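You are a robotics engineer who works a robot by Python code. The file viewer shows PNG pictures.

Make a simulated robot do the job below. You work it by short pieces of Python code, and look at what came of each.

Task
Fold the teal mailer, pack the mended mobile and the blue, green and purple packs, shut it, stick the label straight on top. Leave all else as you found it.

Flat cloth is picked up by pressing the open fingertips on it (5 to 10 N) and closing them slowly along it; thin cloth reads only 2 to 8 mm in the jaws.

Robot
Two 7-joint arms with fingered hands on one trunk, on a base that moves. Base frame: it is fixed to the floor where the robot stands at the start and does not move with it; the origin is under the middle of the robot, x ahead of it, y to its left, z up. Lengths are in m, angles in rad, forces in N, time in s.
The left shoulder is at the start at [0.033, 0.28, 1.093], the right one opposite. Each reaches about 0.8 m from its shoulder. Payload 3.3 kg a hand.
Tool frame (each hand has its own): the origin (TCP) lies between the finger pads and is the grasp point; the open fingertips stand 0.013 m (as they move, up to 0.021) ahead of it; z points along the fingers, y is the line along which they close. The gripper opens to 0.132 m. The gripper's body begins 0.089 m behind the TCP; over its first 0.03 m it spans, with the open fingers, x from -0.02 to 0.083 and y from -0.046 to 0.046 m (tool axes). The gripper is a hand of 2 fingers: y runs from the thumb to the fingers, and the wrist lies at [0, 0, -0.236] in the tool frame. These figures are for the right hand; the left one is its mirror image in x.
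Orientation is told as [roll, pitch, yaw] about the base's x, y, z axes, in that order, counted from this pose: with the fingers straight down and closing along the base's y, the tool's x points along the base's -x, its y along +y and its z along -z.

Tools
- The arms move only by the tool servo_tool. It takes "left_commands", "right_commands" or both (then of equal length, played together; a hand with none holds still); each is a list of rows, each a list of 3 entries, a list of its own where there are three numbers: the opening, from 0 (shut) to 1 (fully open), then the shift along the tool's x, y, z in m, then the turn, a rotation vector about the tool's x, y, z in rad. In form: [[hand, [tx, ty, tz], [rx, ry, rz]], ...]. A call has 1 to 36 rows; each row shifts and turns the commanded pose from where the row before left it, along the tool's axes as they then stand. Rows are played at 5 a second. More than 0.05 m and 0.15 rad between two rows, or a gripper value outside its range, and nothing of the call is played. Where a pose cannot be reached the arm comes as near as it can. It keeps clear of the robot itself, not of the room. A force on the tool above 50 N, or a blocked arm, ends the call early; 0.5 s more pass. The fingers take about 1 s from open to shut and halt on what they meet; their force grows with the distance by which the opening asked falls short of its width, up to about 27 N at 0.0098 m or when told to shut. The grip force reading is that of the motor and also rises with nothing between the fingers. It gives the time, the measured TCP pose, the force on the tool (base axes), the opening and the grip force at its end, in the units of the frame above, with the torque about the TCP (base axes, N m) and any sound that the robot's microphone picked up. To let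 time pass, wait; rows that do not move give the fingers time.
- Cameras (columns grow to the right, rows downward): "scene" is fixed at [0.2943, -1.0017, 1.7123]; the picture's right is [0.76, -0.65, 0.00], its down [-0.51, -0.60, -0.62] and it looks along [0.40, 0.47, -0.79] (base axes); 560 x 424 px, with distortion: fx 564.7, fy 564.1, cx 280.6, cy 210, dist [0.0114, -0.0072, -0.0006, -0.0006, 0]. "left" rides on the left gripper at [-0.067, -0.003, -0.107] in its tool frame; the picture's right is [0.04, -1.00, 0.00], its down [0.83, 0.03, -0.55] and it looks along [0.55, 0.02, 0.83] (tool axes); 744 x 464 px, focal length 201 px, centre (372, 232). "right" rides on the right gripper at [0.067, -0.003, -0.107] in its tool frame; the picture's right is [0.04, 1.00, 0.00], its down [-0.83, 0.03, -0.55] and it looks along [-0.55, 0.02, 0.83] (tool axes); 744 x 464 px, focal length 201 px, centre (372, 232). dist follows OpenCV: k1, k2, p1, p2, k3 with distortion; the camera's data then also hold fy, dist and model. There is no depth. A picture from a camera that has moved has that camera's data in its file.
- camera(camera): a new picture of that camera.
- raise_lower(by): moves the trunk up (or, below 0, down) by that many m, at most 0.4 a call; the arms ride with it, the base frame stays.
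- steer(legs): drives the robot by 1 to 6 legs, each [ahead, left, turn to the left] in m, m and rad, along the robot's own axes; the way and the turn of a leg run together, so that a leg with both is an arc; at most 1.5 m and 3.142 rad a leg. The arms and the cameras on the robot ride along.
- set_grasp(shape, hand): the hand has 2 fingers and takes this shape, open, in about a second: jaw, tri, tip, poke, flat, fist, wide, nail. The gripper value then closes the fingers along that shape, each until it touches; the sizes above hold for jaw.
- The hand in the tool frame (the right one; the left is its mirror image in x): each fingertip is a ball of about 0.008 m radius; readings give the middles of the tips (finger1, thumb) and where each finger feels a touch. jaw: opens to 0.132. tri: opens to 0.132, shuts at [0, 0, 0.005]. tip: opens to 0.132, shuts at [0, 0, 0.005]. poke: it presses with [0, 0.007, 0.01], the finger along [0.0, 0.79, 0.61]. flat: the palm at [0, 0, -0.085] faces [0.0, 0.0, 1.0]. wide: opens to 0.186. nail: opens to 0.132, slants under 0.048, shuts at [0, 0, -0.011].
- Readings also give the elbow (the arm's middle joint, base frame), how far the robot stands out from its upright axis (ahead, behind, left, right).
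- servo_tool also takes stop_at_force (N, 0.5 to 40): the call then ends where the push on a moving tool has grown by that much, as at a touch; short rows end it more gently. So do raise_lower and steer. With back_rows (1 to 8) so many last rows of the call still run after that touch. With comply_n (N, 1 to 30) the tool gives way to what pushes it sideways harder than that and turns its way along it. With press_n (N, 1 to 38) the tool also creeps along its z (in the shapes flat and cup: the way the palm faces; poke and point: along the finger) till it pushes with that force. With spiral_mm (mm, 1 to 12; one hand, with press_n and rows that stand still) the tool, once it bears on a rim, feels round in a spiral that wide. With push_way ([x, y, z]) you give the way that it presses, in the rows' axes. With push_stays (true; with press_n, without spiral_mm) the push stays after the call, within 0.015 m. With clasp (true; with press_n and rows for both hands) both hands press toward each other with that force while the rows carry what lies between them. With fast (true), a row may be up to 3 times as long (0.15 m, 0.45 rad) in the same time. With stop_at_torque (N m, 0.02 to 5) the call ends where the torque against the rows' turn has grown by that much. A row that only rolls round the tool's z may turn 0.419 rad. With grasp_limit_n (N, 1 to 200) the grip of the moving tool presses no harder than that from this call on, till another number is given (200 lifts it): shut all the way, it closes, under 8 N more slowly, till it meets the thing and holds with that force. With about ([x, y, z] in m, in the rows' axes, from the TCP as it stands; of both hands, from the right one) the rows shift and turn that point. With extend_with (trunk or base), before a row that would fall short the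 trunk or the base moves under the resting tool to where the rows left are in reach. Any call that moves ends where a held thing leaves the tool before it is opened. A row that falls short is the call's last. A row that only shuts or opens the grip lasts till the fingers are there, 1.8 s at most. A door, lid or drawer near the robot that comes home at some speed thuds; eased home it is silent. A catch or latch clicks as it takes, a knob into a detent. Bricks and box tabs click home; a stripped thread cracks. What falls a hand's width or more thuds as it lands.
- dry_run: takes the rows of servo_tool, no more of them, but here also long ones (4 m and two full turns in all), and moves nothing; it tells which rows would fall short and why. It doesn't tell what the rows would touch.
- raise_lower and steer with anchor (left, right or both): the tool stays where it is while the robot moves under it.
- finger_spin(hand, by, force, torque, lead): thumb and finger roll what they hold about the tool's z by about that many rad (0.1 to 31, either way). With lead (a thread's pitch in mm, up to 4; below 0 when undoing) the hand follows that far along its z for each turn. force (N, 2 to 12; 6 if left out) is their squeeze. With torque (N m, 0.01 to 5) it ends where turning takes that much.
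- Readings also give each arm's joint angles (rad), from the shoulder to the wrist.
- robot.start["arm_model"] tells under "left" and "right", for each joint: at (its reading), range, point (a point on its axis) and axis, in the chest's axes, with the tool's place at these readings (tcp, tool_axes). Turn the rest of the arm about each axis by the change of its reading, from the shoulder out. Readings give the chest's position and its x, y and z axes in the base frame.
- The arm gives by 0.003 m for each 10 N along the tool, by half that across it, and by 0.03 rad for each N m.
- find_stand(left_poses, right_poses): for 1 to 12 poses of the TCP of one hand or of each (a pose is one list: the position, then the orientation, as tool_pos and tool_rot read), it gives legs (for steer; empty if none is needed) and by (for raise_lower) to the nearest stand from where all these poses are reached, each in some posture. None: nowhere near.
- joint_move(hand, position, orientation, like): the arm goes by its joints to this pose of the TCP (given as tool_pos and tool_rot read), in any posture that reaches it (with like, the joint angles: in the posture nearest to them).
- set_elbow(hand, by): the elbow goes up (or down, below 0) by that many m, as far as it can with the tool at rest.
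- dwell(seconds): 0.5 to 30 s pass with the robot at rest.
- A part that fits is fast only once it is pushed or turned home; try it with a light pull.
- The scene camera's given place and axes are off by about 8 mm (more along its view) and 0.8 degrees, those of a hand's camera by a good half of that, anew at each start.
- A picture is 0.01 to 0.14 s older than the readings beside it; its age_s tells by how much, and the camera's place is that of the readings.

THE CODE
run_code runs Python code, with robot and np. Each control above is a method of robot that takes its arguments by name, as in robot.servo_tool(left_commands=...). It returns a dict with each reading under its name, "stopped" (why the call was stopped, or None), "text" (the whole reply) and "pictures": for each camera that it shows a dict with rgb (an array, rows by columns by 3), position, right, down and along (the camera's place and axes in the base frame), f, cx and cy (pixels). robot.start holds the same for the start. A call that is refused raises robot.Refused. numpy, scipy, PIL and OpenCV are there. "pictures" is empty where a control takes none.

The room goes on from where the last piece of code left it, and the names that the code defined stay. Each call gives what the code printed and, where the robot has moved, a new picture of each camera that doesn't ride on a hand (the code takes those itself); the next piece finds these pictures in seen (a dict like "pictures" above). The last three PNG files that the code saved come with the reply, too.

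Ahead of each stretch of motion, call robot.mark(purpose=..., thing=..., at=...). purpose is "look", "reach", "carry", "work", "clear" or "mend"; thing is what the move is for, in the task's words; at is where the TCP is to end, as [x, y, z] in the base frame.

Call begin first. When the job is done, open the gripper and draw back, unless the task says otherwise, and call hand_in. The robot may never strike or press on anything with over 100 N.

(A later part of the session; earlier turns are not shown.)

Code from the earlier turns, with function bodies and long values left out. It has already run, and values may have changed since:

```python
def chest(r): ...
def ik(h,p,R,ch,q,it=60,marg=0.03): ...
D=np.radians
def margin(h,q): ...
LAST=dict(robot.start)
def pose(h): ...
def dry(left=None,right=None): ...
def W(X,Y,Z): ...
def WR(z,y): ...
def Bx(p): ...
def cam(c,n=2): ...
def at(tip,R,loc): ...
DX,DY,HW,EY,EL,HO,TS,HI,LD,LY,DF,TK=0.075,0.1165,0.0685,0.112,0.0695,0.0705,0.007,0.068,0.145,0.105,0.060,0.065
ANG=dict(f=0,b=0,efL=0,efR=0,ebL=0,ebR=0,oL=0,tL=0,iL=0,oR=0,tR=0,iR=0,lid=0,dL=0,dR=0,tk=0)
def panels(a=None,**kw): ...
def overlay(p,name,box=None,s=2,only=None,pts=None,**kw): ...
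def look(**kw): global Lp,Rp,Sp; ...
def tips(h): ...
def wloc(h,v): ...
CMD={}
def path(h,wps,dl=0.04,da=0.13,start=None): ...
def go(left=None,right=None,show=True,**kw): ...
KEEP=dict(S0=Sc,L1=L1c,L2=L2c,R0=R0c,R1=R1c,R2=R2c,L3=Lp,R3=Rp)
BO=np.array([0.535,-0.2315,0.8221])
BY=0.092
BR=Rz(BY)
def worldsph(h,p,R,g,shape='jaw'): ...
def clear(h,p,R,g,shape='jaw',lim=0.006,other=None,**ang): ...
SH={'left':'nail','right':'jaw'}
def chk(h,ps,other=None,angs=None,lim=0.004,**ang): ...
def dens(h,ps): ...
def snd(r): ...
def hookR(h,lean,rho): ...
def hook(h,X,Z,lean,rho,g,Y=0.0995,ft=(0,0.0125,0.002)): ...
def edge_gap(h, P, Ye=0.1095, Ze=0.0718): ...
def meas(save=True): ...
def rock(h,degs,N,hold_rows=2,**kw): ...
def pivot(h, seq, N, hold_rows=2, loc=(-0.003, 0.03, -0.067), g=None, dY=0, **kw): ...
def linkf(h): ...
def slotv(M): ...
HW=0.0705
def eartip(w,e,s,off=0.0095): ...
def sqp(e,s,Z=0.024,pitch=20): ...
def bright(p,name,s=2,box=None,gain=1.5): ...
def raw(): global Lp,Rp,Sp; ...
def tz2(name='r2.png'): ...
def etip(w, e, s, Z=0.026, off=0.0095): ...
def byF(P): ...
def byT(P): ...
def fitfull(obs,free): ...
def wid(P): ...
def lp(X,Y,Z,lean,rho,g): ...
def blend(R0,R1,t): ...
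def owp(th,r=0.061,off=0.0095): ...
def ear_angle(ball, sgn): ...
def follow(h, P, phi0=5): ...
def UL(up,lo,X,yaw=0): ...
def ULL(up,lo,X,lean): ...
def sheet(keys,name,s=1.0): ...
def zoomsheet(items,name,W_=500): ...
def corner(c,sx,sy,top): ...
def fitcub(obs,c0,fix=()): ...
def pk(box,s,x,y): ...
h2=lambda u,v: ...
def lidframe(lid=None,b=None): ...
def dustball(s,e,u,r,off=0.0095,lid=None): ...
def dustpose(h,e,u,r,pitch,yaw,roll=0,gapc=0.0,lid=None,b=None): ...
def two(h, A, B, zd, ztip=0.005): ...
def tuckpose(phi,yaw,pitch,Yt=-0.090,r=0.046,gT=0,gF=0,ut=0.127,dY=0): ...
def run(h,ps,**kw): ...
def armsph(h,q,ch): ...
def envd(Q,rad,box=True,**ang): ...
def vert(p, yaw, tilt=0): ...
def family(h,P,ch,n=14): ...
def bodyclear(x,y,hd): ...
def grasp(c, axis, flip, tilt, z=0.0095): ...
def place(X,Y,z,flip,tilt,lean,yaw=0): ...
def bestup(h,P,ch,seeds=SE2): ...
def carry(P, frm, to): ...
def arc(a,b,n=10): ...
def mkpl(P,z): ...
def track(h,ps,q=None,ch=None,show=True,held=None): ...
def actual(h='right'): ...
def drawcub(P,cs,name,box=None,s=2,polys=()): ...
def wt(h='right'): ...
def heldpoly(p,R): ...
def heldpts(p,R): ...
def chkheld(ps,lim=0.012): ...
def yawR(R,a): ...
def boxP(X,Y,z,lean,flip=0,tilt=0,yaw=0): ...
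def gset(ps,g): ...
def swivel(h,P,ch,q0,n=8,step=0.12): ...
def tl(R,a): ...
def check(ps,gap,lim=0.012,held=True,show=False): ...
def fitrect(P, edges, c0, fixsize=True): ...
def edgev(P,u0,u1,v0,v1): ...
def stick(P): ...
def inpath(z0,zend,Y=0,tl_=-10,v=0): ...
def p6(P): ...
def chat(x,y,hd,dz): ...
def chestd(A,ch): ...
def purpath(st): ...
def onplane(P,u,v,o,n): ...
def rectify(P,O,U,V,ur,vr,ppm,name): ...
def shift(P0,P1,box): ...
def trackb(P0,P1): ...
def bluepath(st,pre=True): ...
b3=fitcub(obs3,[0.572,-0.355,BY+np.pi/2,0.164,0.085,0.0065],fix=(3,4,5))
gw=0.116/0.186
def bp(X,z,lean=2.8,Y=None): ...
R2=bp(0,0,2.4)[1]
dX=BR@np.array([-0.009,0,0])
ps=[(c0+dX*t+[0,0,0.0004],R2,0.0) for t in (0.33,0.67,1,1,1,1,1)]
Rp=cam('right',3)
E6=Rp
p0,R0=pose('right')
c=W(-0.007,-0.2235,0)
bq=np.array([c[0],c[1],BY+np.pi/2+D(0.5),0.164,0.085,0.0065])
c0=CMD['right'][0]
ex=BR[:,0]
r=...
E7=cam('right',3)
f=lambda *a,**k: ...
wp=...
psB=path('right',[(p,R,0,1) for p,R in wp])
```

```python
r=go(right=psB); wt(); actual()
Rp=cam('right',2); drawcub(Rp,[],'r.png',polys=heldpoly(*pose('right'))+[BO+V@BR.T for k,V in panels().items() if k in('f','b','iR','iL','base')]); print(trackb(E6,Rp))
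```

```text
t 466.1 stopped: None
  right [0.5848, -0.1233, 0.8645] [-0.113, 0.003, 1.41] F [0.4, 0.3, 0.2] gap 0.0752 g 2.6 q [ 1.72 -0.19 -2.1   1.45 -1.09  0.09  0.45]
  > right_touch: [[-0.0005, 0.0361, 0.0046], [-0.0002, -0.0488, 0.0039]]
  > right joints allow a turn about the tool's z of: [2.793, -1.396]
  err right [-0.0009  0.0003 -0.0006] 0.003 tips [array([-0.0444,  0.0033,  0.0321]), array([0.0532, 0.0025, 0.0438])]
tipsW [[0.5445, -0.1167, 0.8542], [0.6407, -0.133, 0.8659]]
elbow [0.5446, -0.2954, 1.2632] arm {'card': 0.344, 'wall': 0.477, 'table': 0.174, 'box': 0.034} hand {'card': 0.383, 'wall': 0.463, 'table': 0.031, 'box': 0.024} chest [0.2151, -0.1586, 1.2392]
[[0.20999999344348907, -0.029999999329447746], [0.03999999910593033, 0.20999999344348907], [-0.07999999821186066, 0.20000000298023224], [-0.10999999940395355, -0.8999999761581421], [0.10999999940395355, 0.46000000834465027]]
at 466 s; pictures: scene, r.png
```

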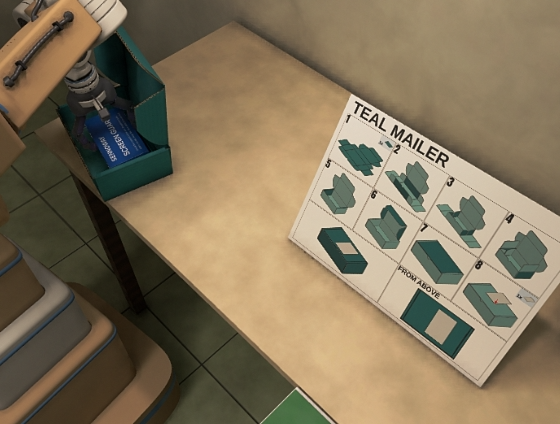

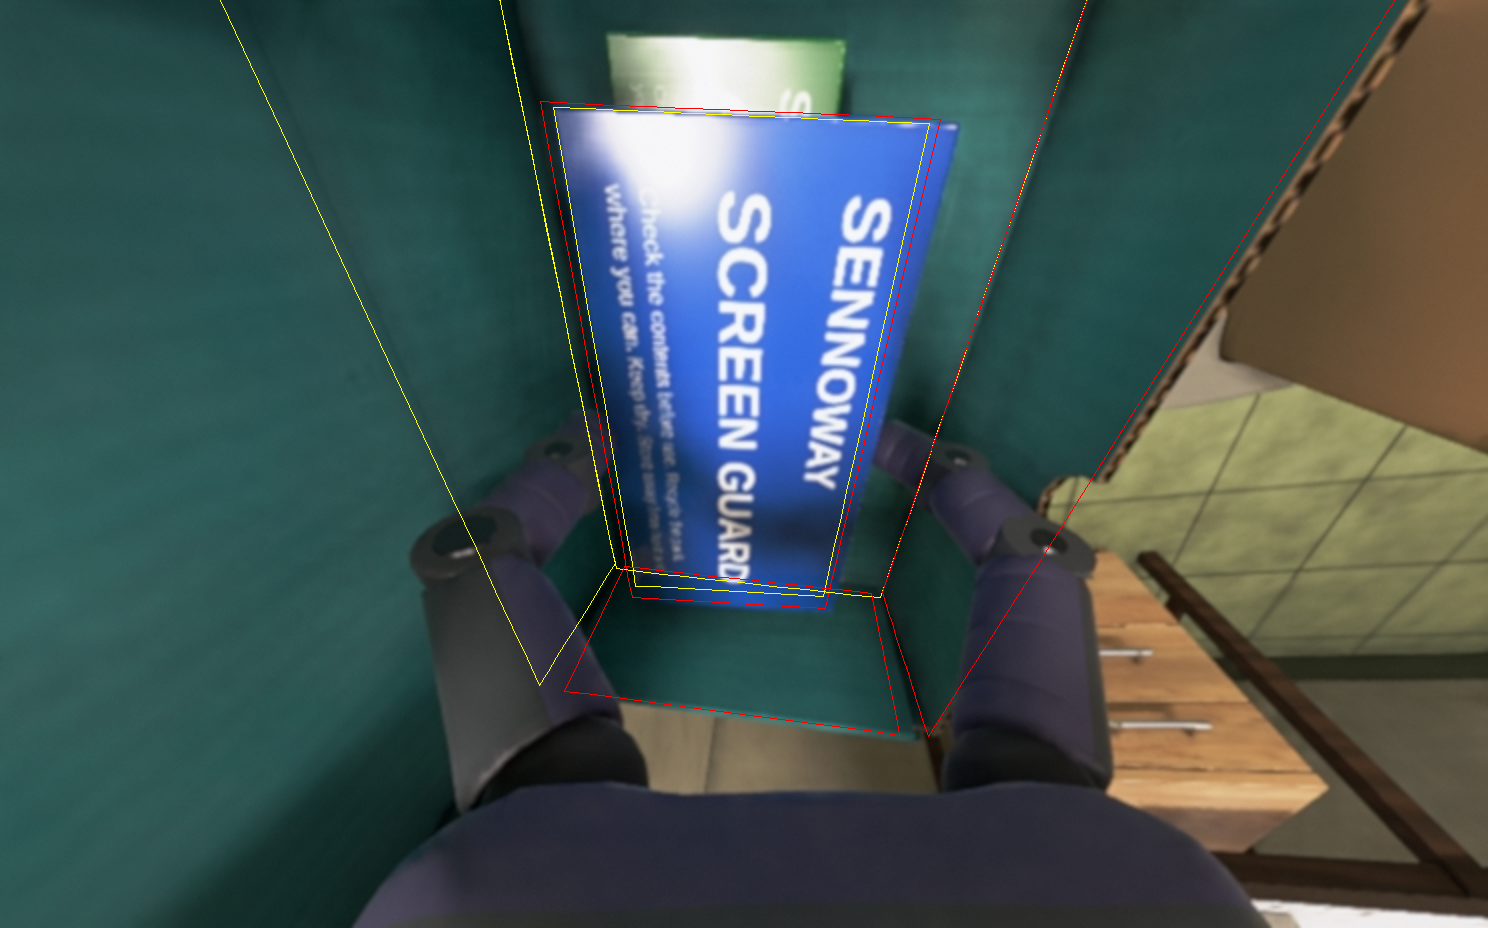

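```python
r=go(right=path('right',[(*f(0.002,0.003,0.029,5.5),0,3)]),stop_at_force=1.5); wt()
zt=np.mean([t[2] for t in tips('right')]); print(zt)
if zt<0.034:
    robot.mark(purpose='clear',thing='blue pack',at=[0.56,-0.13,0.96])
    g2=0.092/0.186; r=go(right=path('right',[(None,None,g2,1),(None,None,g2,1)])); wt()
Rp=cam('right',2); bright(Rp,'r.png'); Sp=cam('scene'); overlay(Sp,'s.png',box=(40,0,230,220),s=6)
```

```text
t 467.6 stopped: stopped in row 3 (right hand): the force on the tool changed by as much as was asked; the commanded pose now lies on the row's line, as far along as the tool got
  right [0.5883, -0.1233, 0.8567] [-0.096, 0.001, 1.409] F [-0.1, -0.5, 0.9] gap 0.0752 g 3.5 q [ 1.7  -0.18 -2.11  1.42 -1.06  0.1   0.41]
  > right_touch: [[-0.0002, 0.0361, 0.0049], [0.0005, -0.0497, 0.0044]]
  > right joints allow a turn about the tool's z of: [2.793, -1.396]
  > stopped in row 3 (right hand): the force on the tool changed by as much as was asked; the commanded pose now lies on the row's line, as far along as the tool got
  err right [-0.0015  0.001   0.0006] 0.002 tips [array([-0.0411,  0.0039,  0.025 ]), array([0.0566, 0.003 , 0.035 ])]
tipsW [[0.5479, -0.1166, 0.8471], [0.6442, -0.133, 0.8571]]
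0.030000000000000002
t 468.9 stopped: None
  right [0.5883, -0.1242, 0.8557] [-0.096, 0.001, 1.409] F [-0.4, -0.5, 0.0] gap 0.0933 g 0.0 q [ 1.7  -0.18 -2.11  1.42 -1.06  0.1   0.42]
  > left_mean force: [-0.1, -0.12, 0.38]
  > right_mean force: [-0.35, 0.09, 0.31]
  > right joints allow a turn about the tool's z of: [2.793, -1.396]
  err right [-0.0005 -0.0002 -0.0004] 0.0 tips [array([-0.0536,  0.0024,  0.0231]), array([0.0548, 0.0029, 0.0337])]
tipsW [[0.5353, -0.1161, 0.8452], [0.6424, -0.1328, 0.8558]]
at 469 s; pictures: scene, r.png, s.png
```

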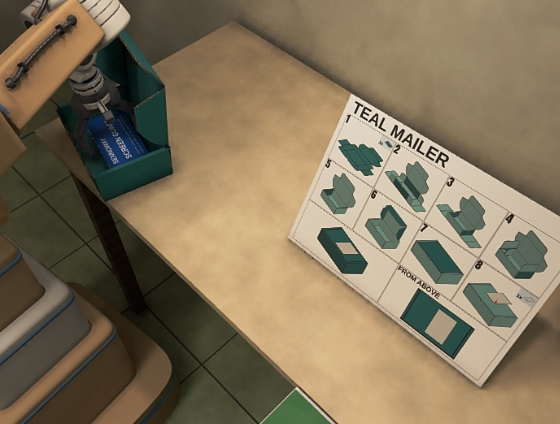

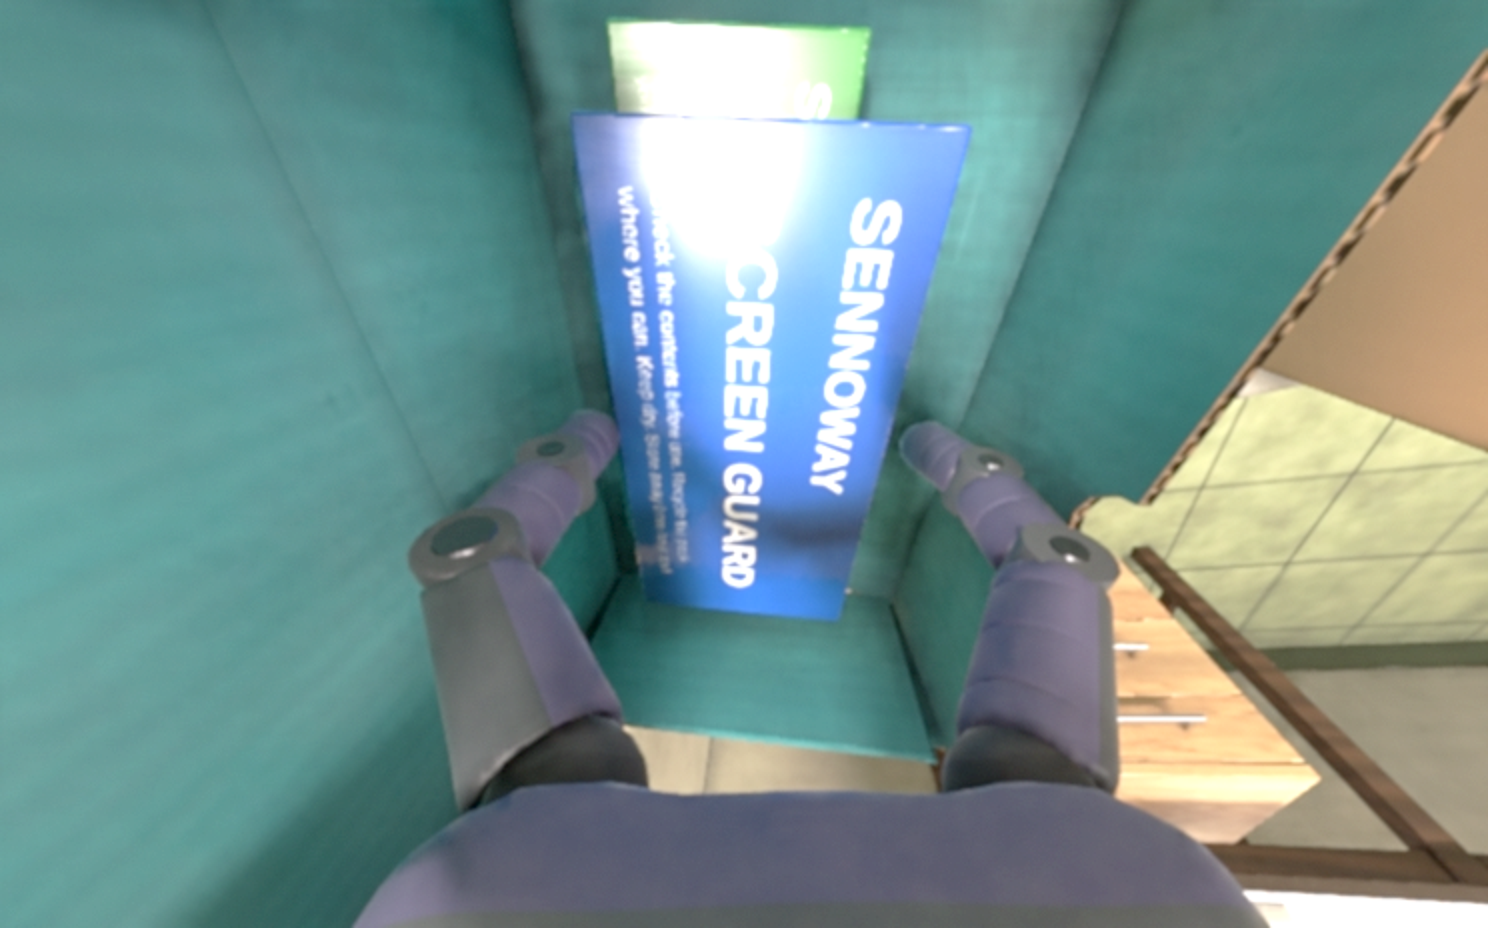

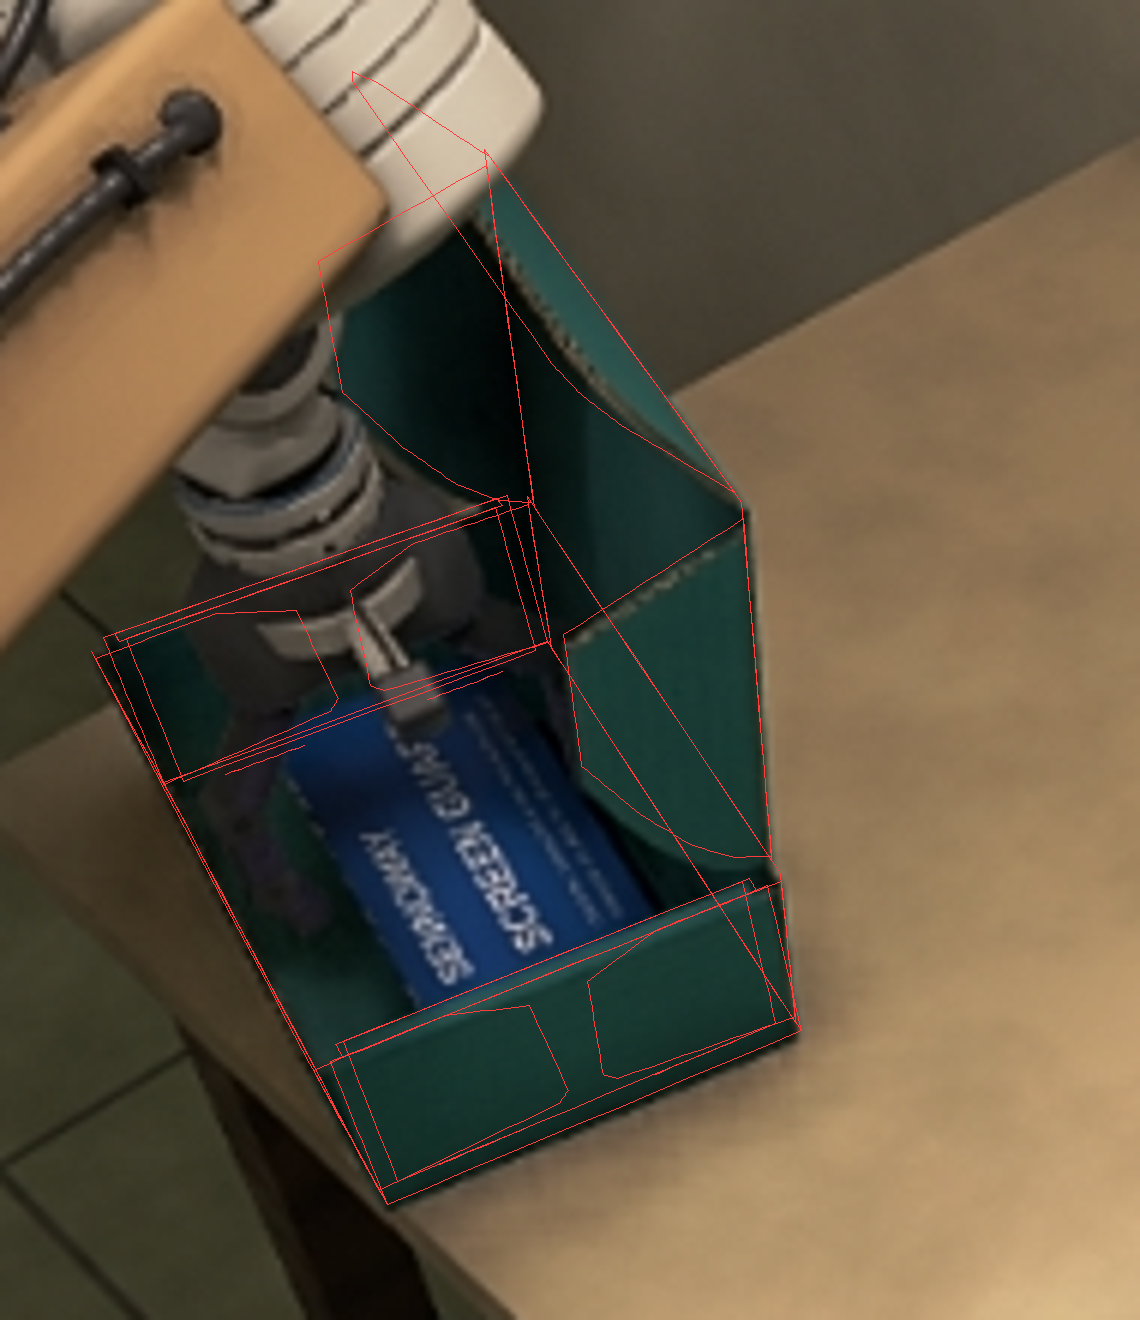

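```python
L8,S8=KEEP['L8'],KEEP['S8']
overlay(L8,'a.png',box=(90,110,460,464),s=3.5,only=('f','b','lid','dL','dR','tk','tL','tR')); overlay(S8,'b.png',box=(45,0,190,210),s=6,only=('f','b','lid','dL','dR','tk','tL','tR'))
print(panels()['tk'],LD,TK,HW)
```

```text
[[ 0.0963 -0.1     0.2144]
 [ 0.0667 -0.1     0.2523]
 [ 0.0594 -0.094   0.2617]
 [ 0.0563 -0.082   0.2657]
 [ 0.0563  0.082   0.2657]
 [ 0.0594  0.094   0.2617]
 [ 0.0667  0.1     0.2523]
 [ 0.0963  0.1     0.2144]] 0.145 0.065 0.0705
at 469 s; pictures: a.png, b.png
```

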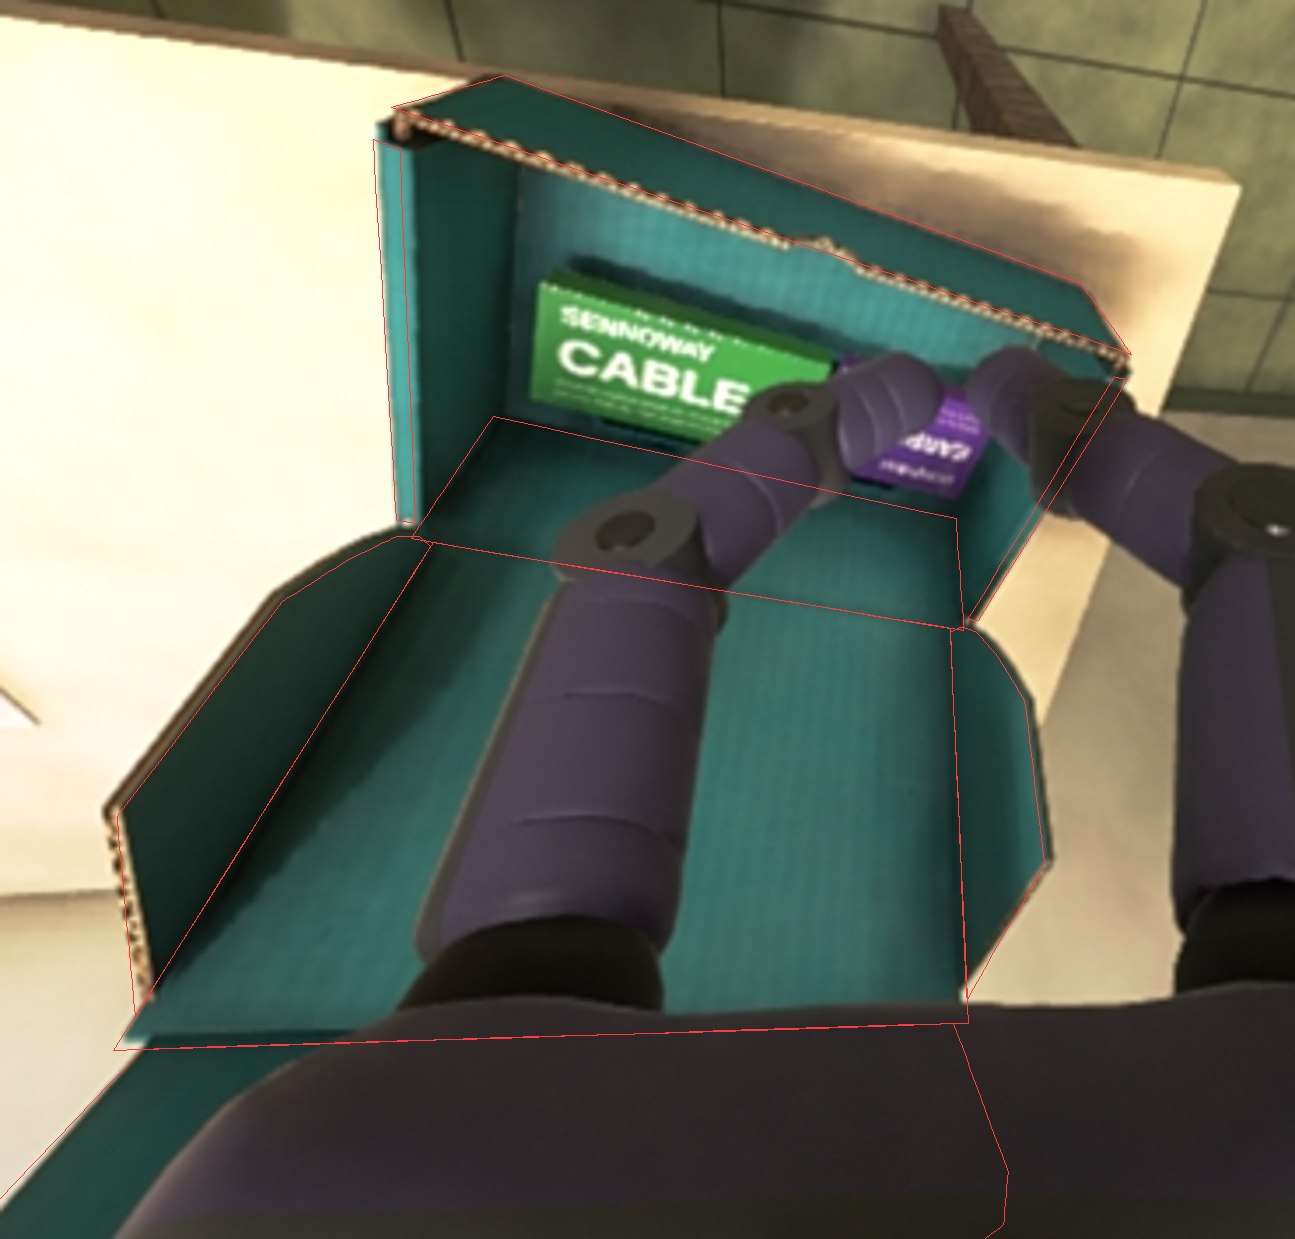

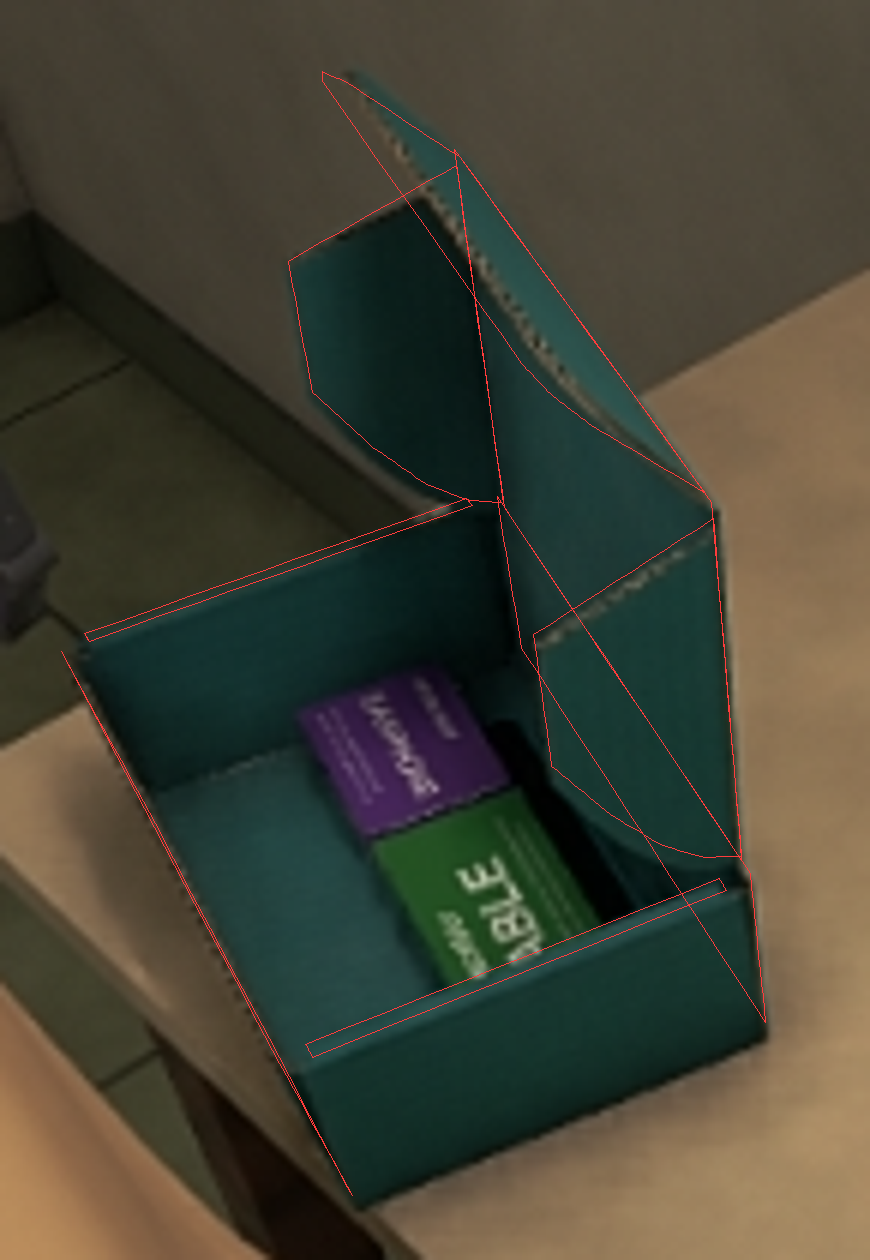

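```python
ANG.update(tk=37,dL=87,dR=87,f=86)
def A_(eps,phi,b=None): b=ANG['b'] if b is None else b; return dict(b=b,lid=180-eps-b,tk=phi)
def frames(eps,phi,b=None):
    b=ANG['b'] if b is None else b; H=np.array([DX+HW*np.cos(D(b)),0,HW*np.sin(D(b))])
    u=np.array([-np.cos(D(eps)),0,np.sin(D(eps))]); n=np.array([np.sin(D(eps)),0,np.cos(D(eps))]); t=D(eps-phi)
    return H,u,n,H+LD*u,np.array([-np.cos(t),0,np.sin(t)]),np.array([np.sin(t),0,np.cos(t)])
def touchpose(h,R,pt,n,key,ang,gap=0.0,g=0.0):
    V=panels(**ang)[key]; p=at(W(*(pt+n*0.012)),R,[0,0,0.005])
    for it in range(12):
        Q,rad,N=worldsph(h,p,R,g,'jaw'); tip=np.array(['tip' in x for x in N]); d=(((Q[tip]-BO)@BR-pt)@n-rad[tip]-0.001).min(); p=p-BR@n*(d-gap)*0.9
    return p,R,g
def RT(lean,side=10): z=np.array([np.sin(D(lean)),np.sin(D(side)),-np.cos(D(lean))*np.cos(D(side))]); return WR(z,[0,1,0])
def RL(lean,side=32): z=np.array([np.sin(D(lean)),-np.sin(D(side)),-np.cos(D(lean))*np.cos(D(side))]); return WR(z,[0,-1,0])
def rpose(eps,phi,r,b=None,gap=0.0,Y=-0.02,lean=None):
    H,u,n,C,t,m_=frames(eps,phi,b); lean=np.interp(eps-phi,[-70,-20,60],[12,4,-4]) if lean is None else lean
    return touchpose('right',RT(lean),C+r*t+[0,Y,0],m_,'tk',A_(eps,phi,b),gap)
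def lpose(eps,uu,b=None,gap=0.0,Y=0.04,lean=None):
    H,u,n,C,t,m_=frames(eps,90,b); lean=np.interp(eps,[0,30,55],[0,-8,-12]) if lean is None else lean
    return touchpose('left',RL(lean),H+uu*u+[0,Y,0],n,'lid',A_(eps,90,b),gap,g=0.03)
print(pose('left')[1].round(2),RL(0).round(2),RT(0).round(2))
SH['right']='jaw'
ch=chest(LAST); qr=np.array([1.9,0.1,-2.0,1.4,-1.1,0.3,1.8]); ql=np.array(LAST['left_joint angles'])
for eps,phi,rr in [(96,37,.05),(80,46,.05),(68,56,.05),(60,70,.05),(54,84,.05),(50,91,.05),(40,93,.049),(32,93,.048),(26,93,.046),(21,92,.038)]:
    P=rpose(eps,phi,rr); ang=A_(eps,phi); qr,e=ik('right',P[0],P[1],ch,qr,60); A,_=armsph('right',qr,ch); d=chestd(A,ch); s=''
    o=None
    if eps<=60:
        Pl=lpose(eps,0.07); o=worldsph('left',*Pl,'jaw'); ql,el=ik('left',Pl[0],Pl[1],ch,ql,60); s=f"L {np.round(Bx(Pl[0]),3)} e{el:.3f} m{margin('left',ql):.2f} {clear('left',*Pl,'jaw',0.006,None,**ang)}"
    print(eps,phi,np.round(Bx(P[0]),3),'e%.3f m%.2f'%(e,margin('right',qr)),np.round([d[3:9].min(),d[9:].min()],2),clear('right',*P,'jaw',0.008,o,**ang),'|',s)
SH['right']='wide'
```

```text
[[ 0.96  0.27  0.03]
 [ 0.26 -0.96  0.13]
 [ 0.06 -0.11 -0.99]] [[ 0.99 -0.14 -0.08]
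 [-0.16 -0.84 -0.52]
 [ 0.    0.53 -0.85]] [[-0.99  0.16  0.03]
 [ 0.16  0.97  0.17]
 [ 0.    0.17 -0.98]]
96 37 [ 0.079 -0.021  0.267] e0.000 m0.24 [0.06 0.13] tk:Ttip0 | 
80 46 [ 0.02  -0.021  0.254] e0.000 m0.23 [0.07 0.14] tk:Ttip0 | 
68 56 [-0.02  -0.021  0.23 ] e0.000 m0.25 [0.07 0.12] tk:Ttip0 | 
60 70 [-0.043 -0.021  0.202] e0.000 m0.27 [0.06 0.09] tk:Ttip0 | L [0.058 0.043 0.141] e0.002 m0.03 lid:Ttip-0
54 84 [-0.053 -0.021  0.176] e0.000 m0.27 [0.06 0.08] tk:Ttip0 | L [0.052 0.043 0.139] e0.000 m0.06 lid:Ttip-0
50 91 [-0.057 -0.021  0.161] e0.000 m0.27 [0.06 0.07] tk:Ttip0 | L [0.047 0.043 0.136] e0.000 m0.11 lid:Ttip-0
40 93 [-0.068 -0.021  0.135] e0.000 m0.27 [0.05 0.06] tk:Ttip0 | L [0.037 0.043 0.13 ] e0.000 m0.20 lid:Ttip-0
32 93 [-0.074 -0.021  0.115] e0.000 m0.27 [0.04 0.05] tk:Ttip0 | L [0.03  0.043 0.123] e0.000 m0.24 lid:Ttip-0
26 93 [-0.077 -0.021  0.1  ] e0.000 m0.27 [0.04 0.05] tk:Ttip0 | L [0.025 0.043 0.118] e0.000 m0.27 lid:Ttip-0
21 92 [-0.077 -0.021  0.094] e0.000 m0.27 [0.04 0.05] tk:Ttip0 | L [0.021 0.043 0.113] e0.000 m0.28 lid:Ttip-0
at 469 s; pictures: none, as the robot has not moved
```

```python
def lpose(eps,uu,b=None,gap=0.0,Y=0.04,lean=None):
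    H,u,n,C,t,m_=frames(eps,90,b); lean=np.interp(eps,[0,30,55],[3,0,-3]) if lean is None else lean
    return touchpose('left',RL(lean),H+uu*u+[0,Y,0],n,'lid',A_(eps,90,b),gap,g=0.03)
Ph=rpose(96,37,0.05,gap=0.012); R0=CMD['right'][1]; RA=boxP(0,0,0,7,flip=1)[1]
def tp(X,Y,z,R): return at(W(X,Y,z),R,[0,0,0.005])
wp=[(-0.005,0.002,0.058,0,g2),(-0.016,0.0,0.10,0.05,0),(-0.030,-0.005,0.14,0.2,0),(-0.034,-0.012,0.20,0.42,0),(-0.026,-0.018,0.26,0.64,0),(0.005,-0.02,0.30,0.8,0),(0.05,-0.021,0.305,0.94,0)]
pr=path('right',[(tp(X,Y,z,blend(RA,Ph[1],t)),blend(RA,Ph[1],t),g_) for X,Y,z,t,g_ in wp]+[Ph],dl=0.045,da=0.14); print(len(pr))
gap=0.092; P=[]
for i,(p,R,g_) in enumerate(pr):
    if i>1: gap=max(0,gap-0.0066)
    P.append((p,R,gap/0.186))
check(P,None,held=False)
Lh=(tp(0.06,0.165,0.175,RL(0)),RL(0),0.03)
pl=path('left',[(np.array([0.53,0.15,1.005]),blend(CMD['left'][1],Lh[1],0.55),0.03,6),(*Lh,6)]); chk('left',pl,lim=0.02); dry(left=pl,right=pr)
```

```text
16
   right 0 f:Fmid6
   right 14 tk:Ttip7
   right 15 tk:Ttip12
DRY 16 every row is in reach
left fingertips at the last pose, as now bent (base frame): [[0.672, 0.018, 1.003], [0.674, 0.035, 0.992]]
right fingertips at the last pose, as now bent (base frame): [[0.682, -0.107, 1.099], [0.664, -0.213, 1.081]]
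at 469 s; pictures: scene
```

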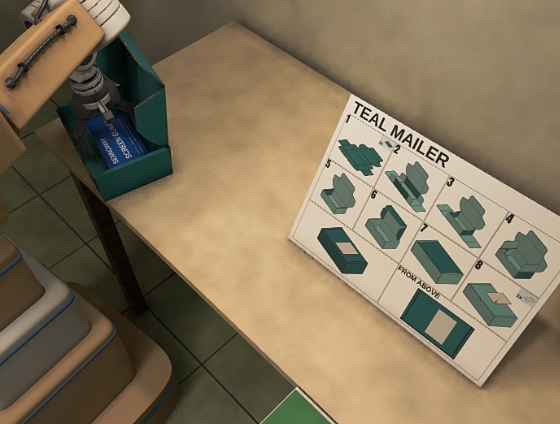

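```python
wp=wp[:5]+[(0.008,-0.02,0.302,0.8,0),(0.05,-0.021,0.312,0.94,0),(0.082,-0.021,0.295,1,0)]
pr=path('right',[(tp(X,Y,z,blend(RA,Ph[1],t)),blend(RA,Ph[1],t),g_) for X,Y,z,t,g_ in wp]+[Ph],dl=0.047,da=0.145)
pr=[(p,R,g_ if i==0 else 0.0) for i,(p,R,g_) in enumerate(pr)]
robot.mark(purpose='reach',thing='teal mailer',at=[round(float(v),3) for v in Ph[0]])
r=go(right=pr,left=pl,grasp_limit_n=200); look()
```

```text
t 473.2 stopped: None
  left [0.6757, 0.0281, 1.0018] [0.56, 0.001, 2.981] F [-0.5, 1.0, 0.2] gap 0.0036 g 0.0 q [ 1.83  0.11 -2.21  0.84 -0.82  1.07  0.72]
  right [0.6756, -0.1602, 1.0957] [0.165, 0.069, -0.157] F [1.5, -0.1, -0.4] gap 0.0 g 26.9 q [ 2.17  0.08 -2.03  1.21 -1.2   0.76  1.56]
  > left joints allow a turn about the tool's z of: [4.189, -2.618]
  > right joints allow a turn about the tool's z of: [1.571, -5.061]
  err left [ 0.002  -0.0008  0.0005] 0.002 tips [array([0.0618, 0.1565, 0.1809]), array([0.0621, 0.1748, 0.1694])]
  err right [0.0029 0.0016 0.0003] 0.01 tips [array([ 0.0914, -0.0134,  0.2691]), array([ 0.0914, -0.0241,  0.2687])]
at 473 s; pictures: scene, l.png, r.png, s.png
```

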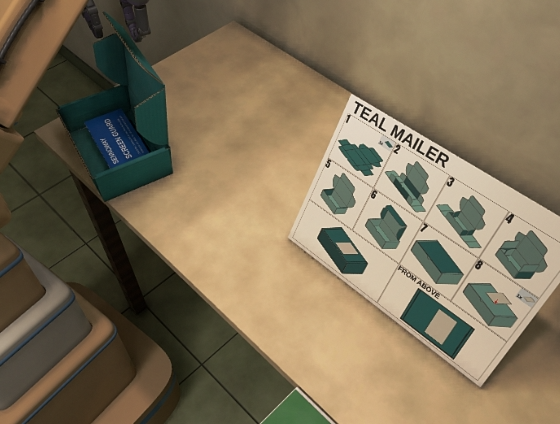

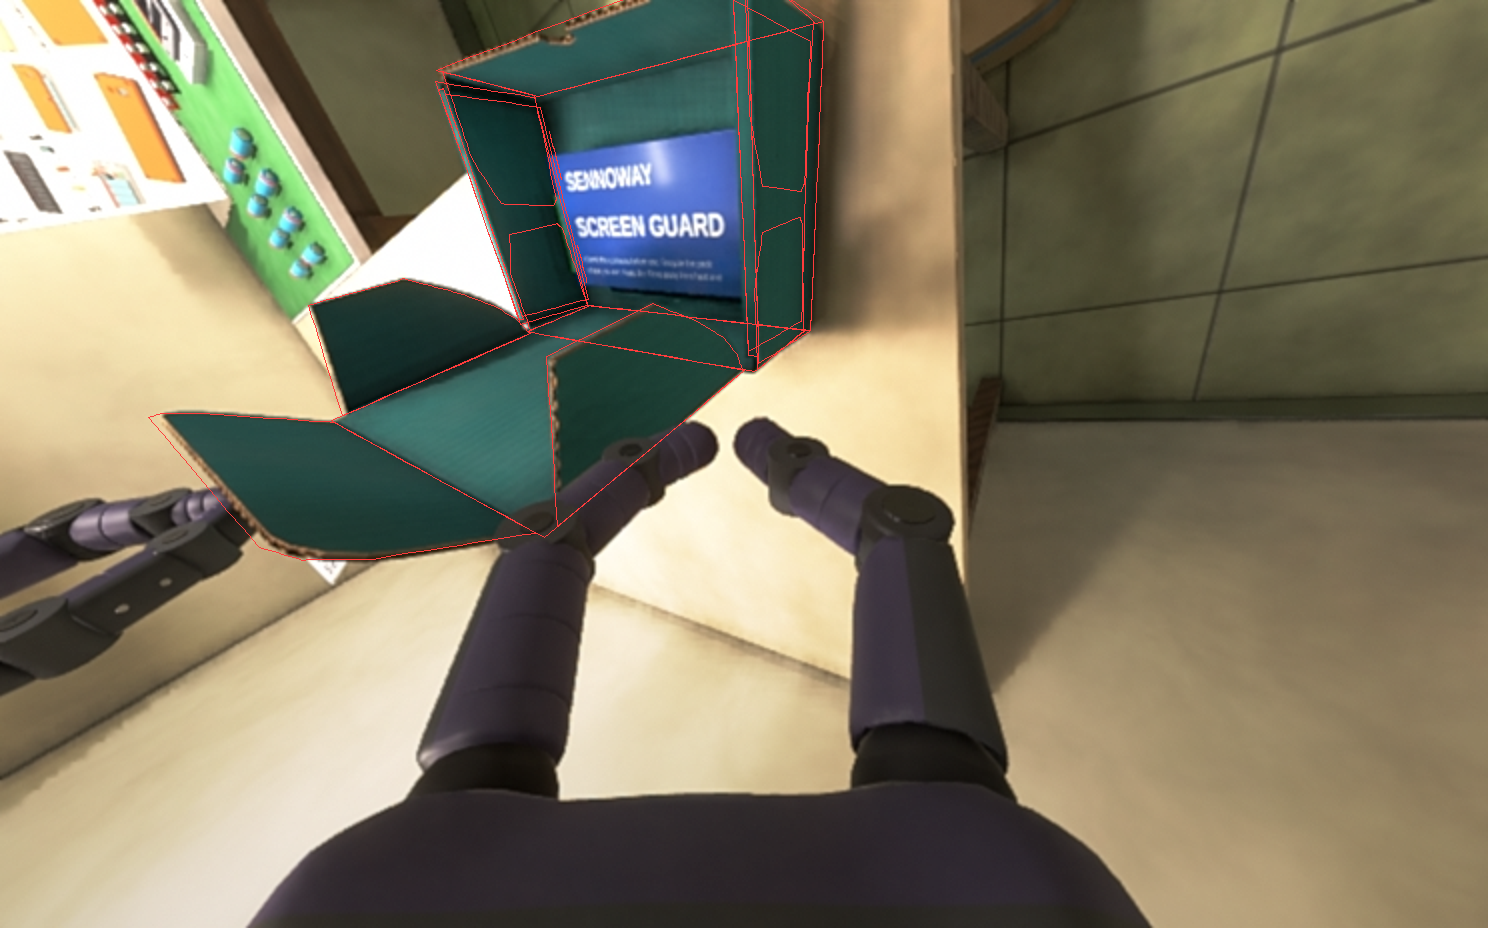

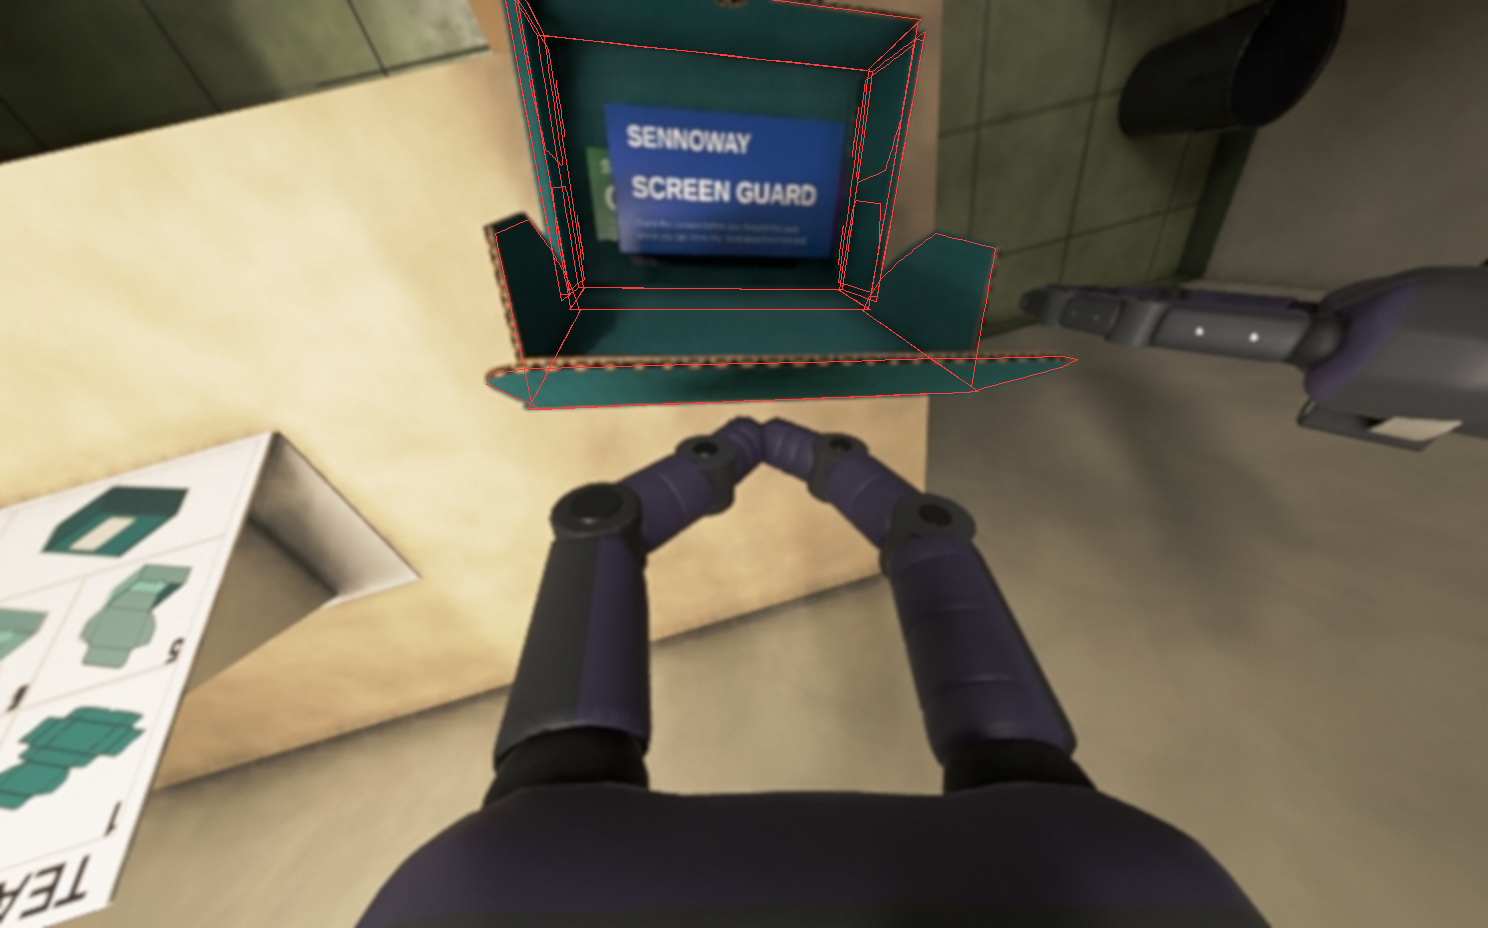

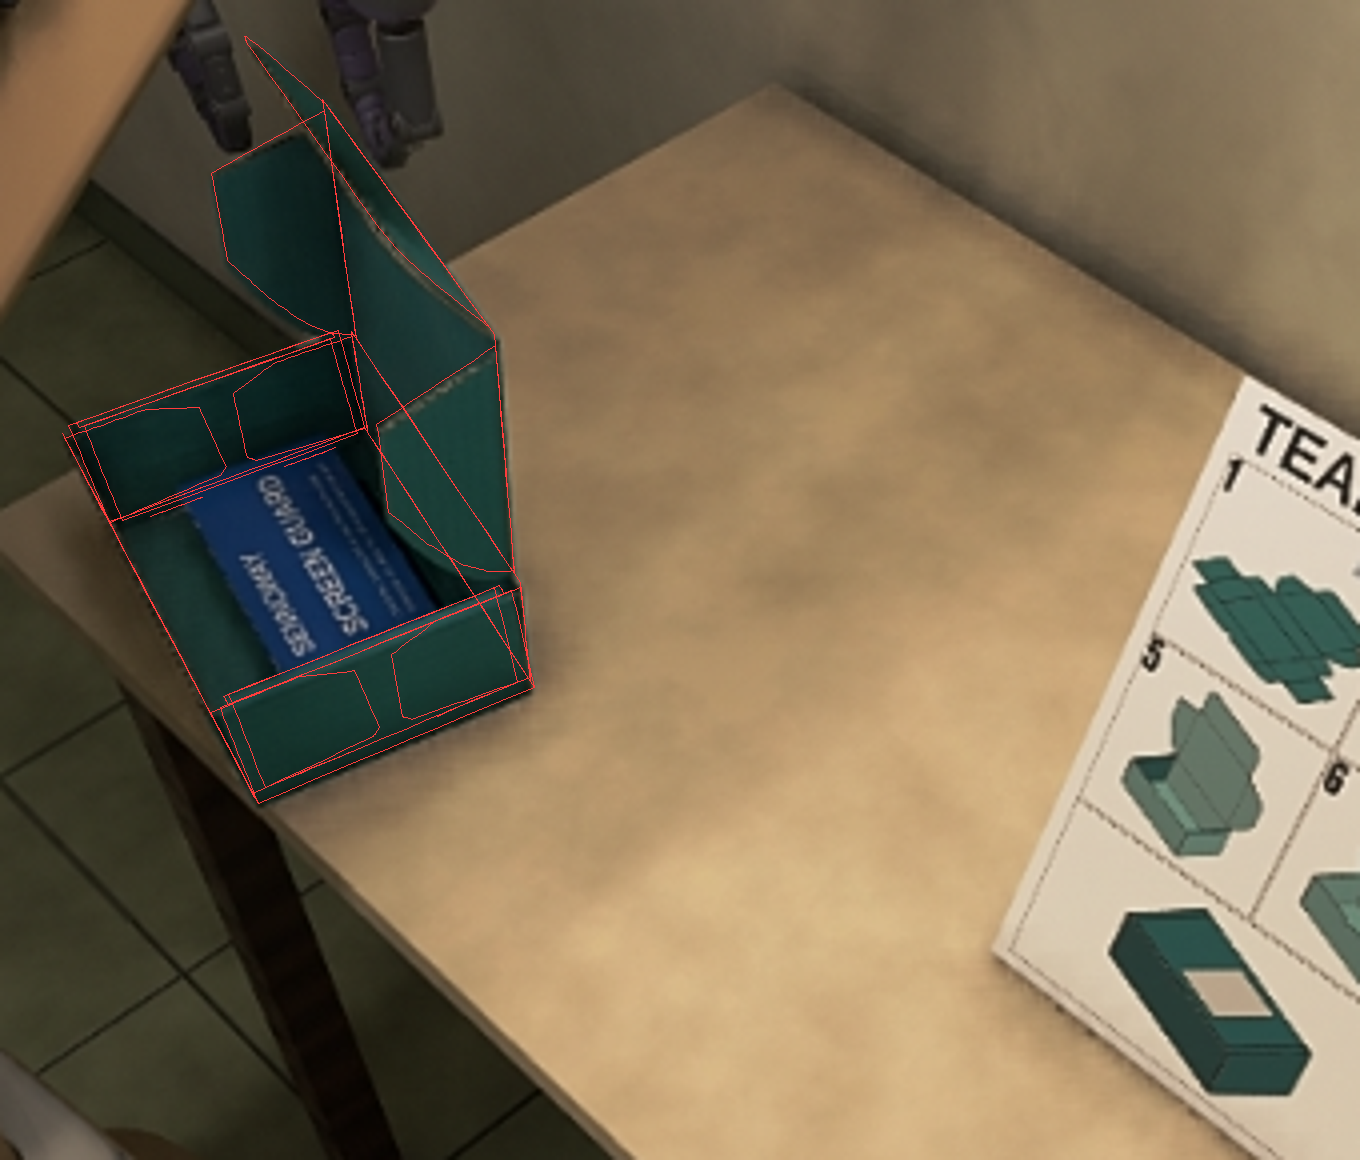

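```python
robot.mark(purpose='work',thing='teal mailer',at=[round(float(v),3) for v in rpose(26,93,0.046)[0]])
sched=[(96,37,0.004),(94,39,0),(90,41,0),(85,44,0),(80,47,0),(75,50,0),(70,54,0),(66,58,0),(62,64,0),(60,68,0)]
pr=dens('right',[rpose(e,ph,0.048,gap=gp_) for e,ph,gp_ in sched])
r=go(right=pr); print(r['right_torque']); look(**A_(60,68))
```

```text
t 475.7 stopped: None
  right [0.5437, -0.1401, 1.0281] [0.173, -0.049, -0.153] F [-0.9, 0.1, 4.1] gap 0.0 g 26.7 q [ 2.06  0.13 -1.76  1.96 -1.16  0.24  2.23]
  > right joints allow a turn about the tool's z of: [0.698, -5.411]
  err right [-0.0008  0.001   0.0021] 0.007 tips [array([-0.0415, -0.0145,  0.2015]), array([-0.0409, -0.0242,  0.2018])]
[-0.01, 0.03, 0.06]
at 476 s; pictures: scene, l.png, r.png, s.png
```

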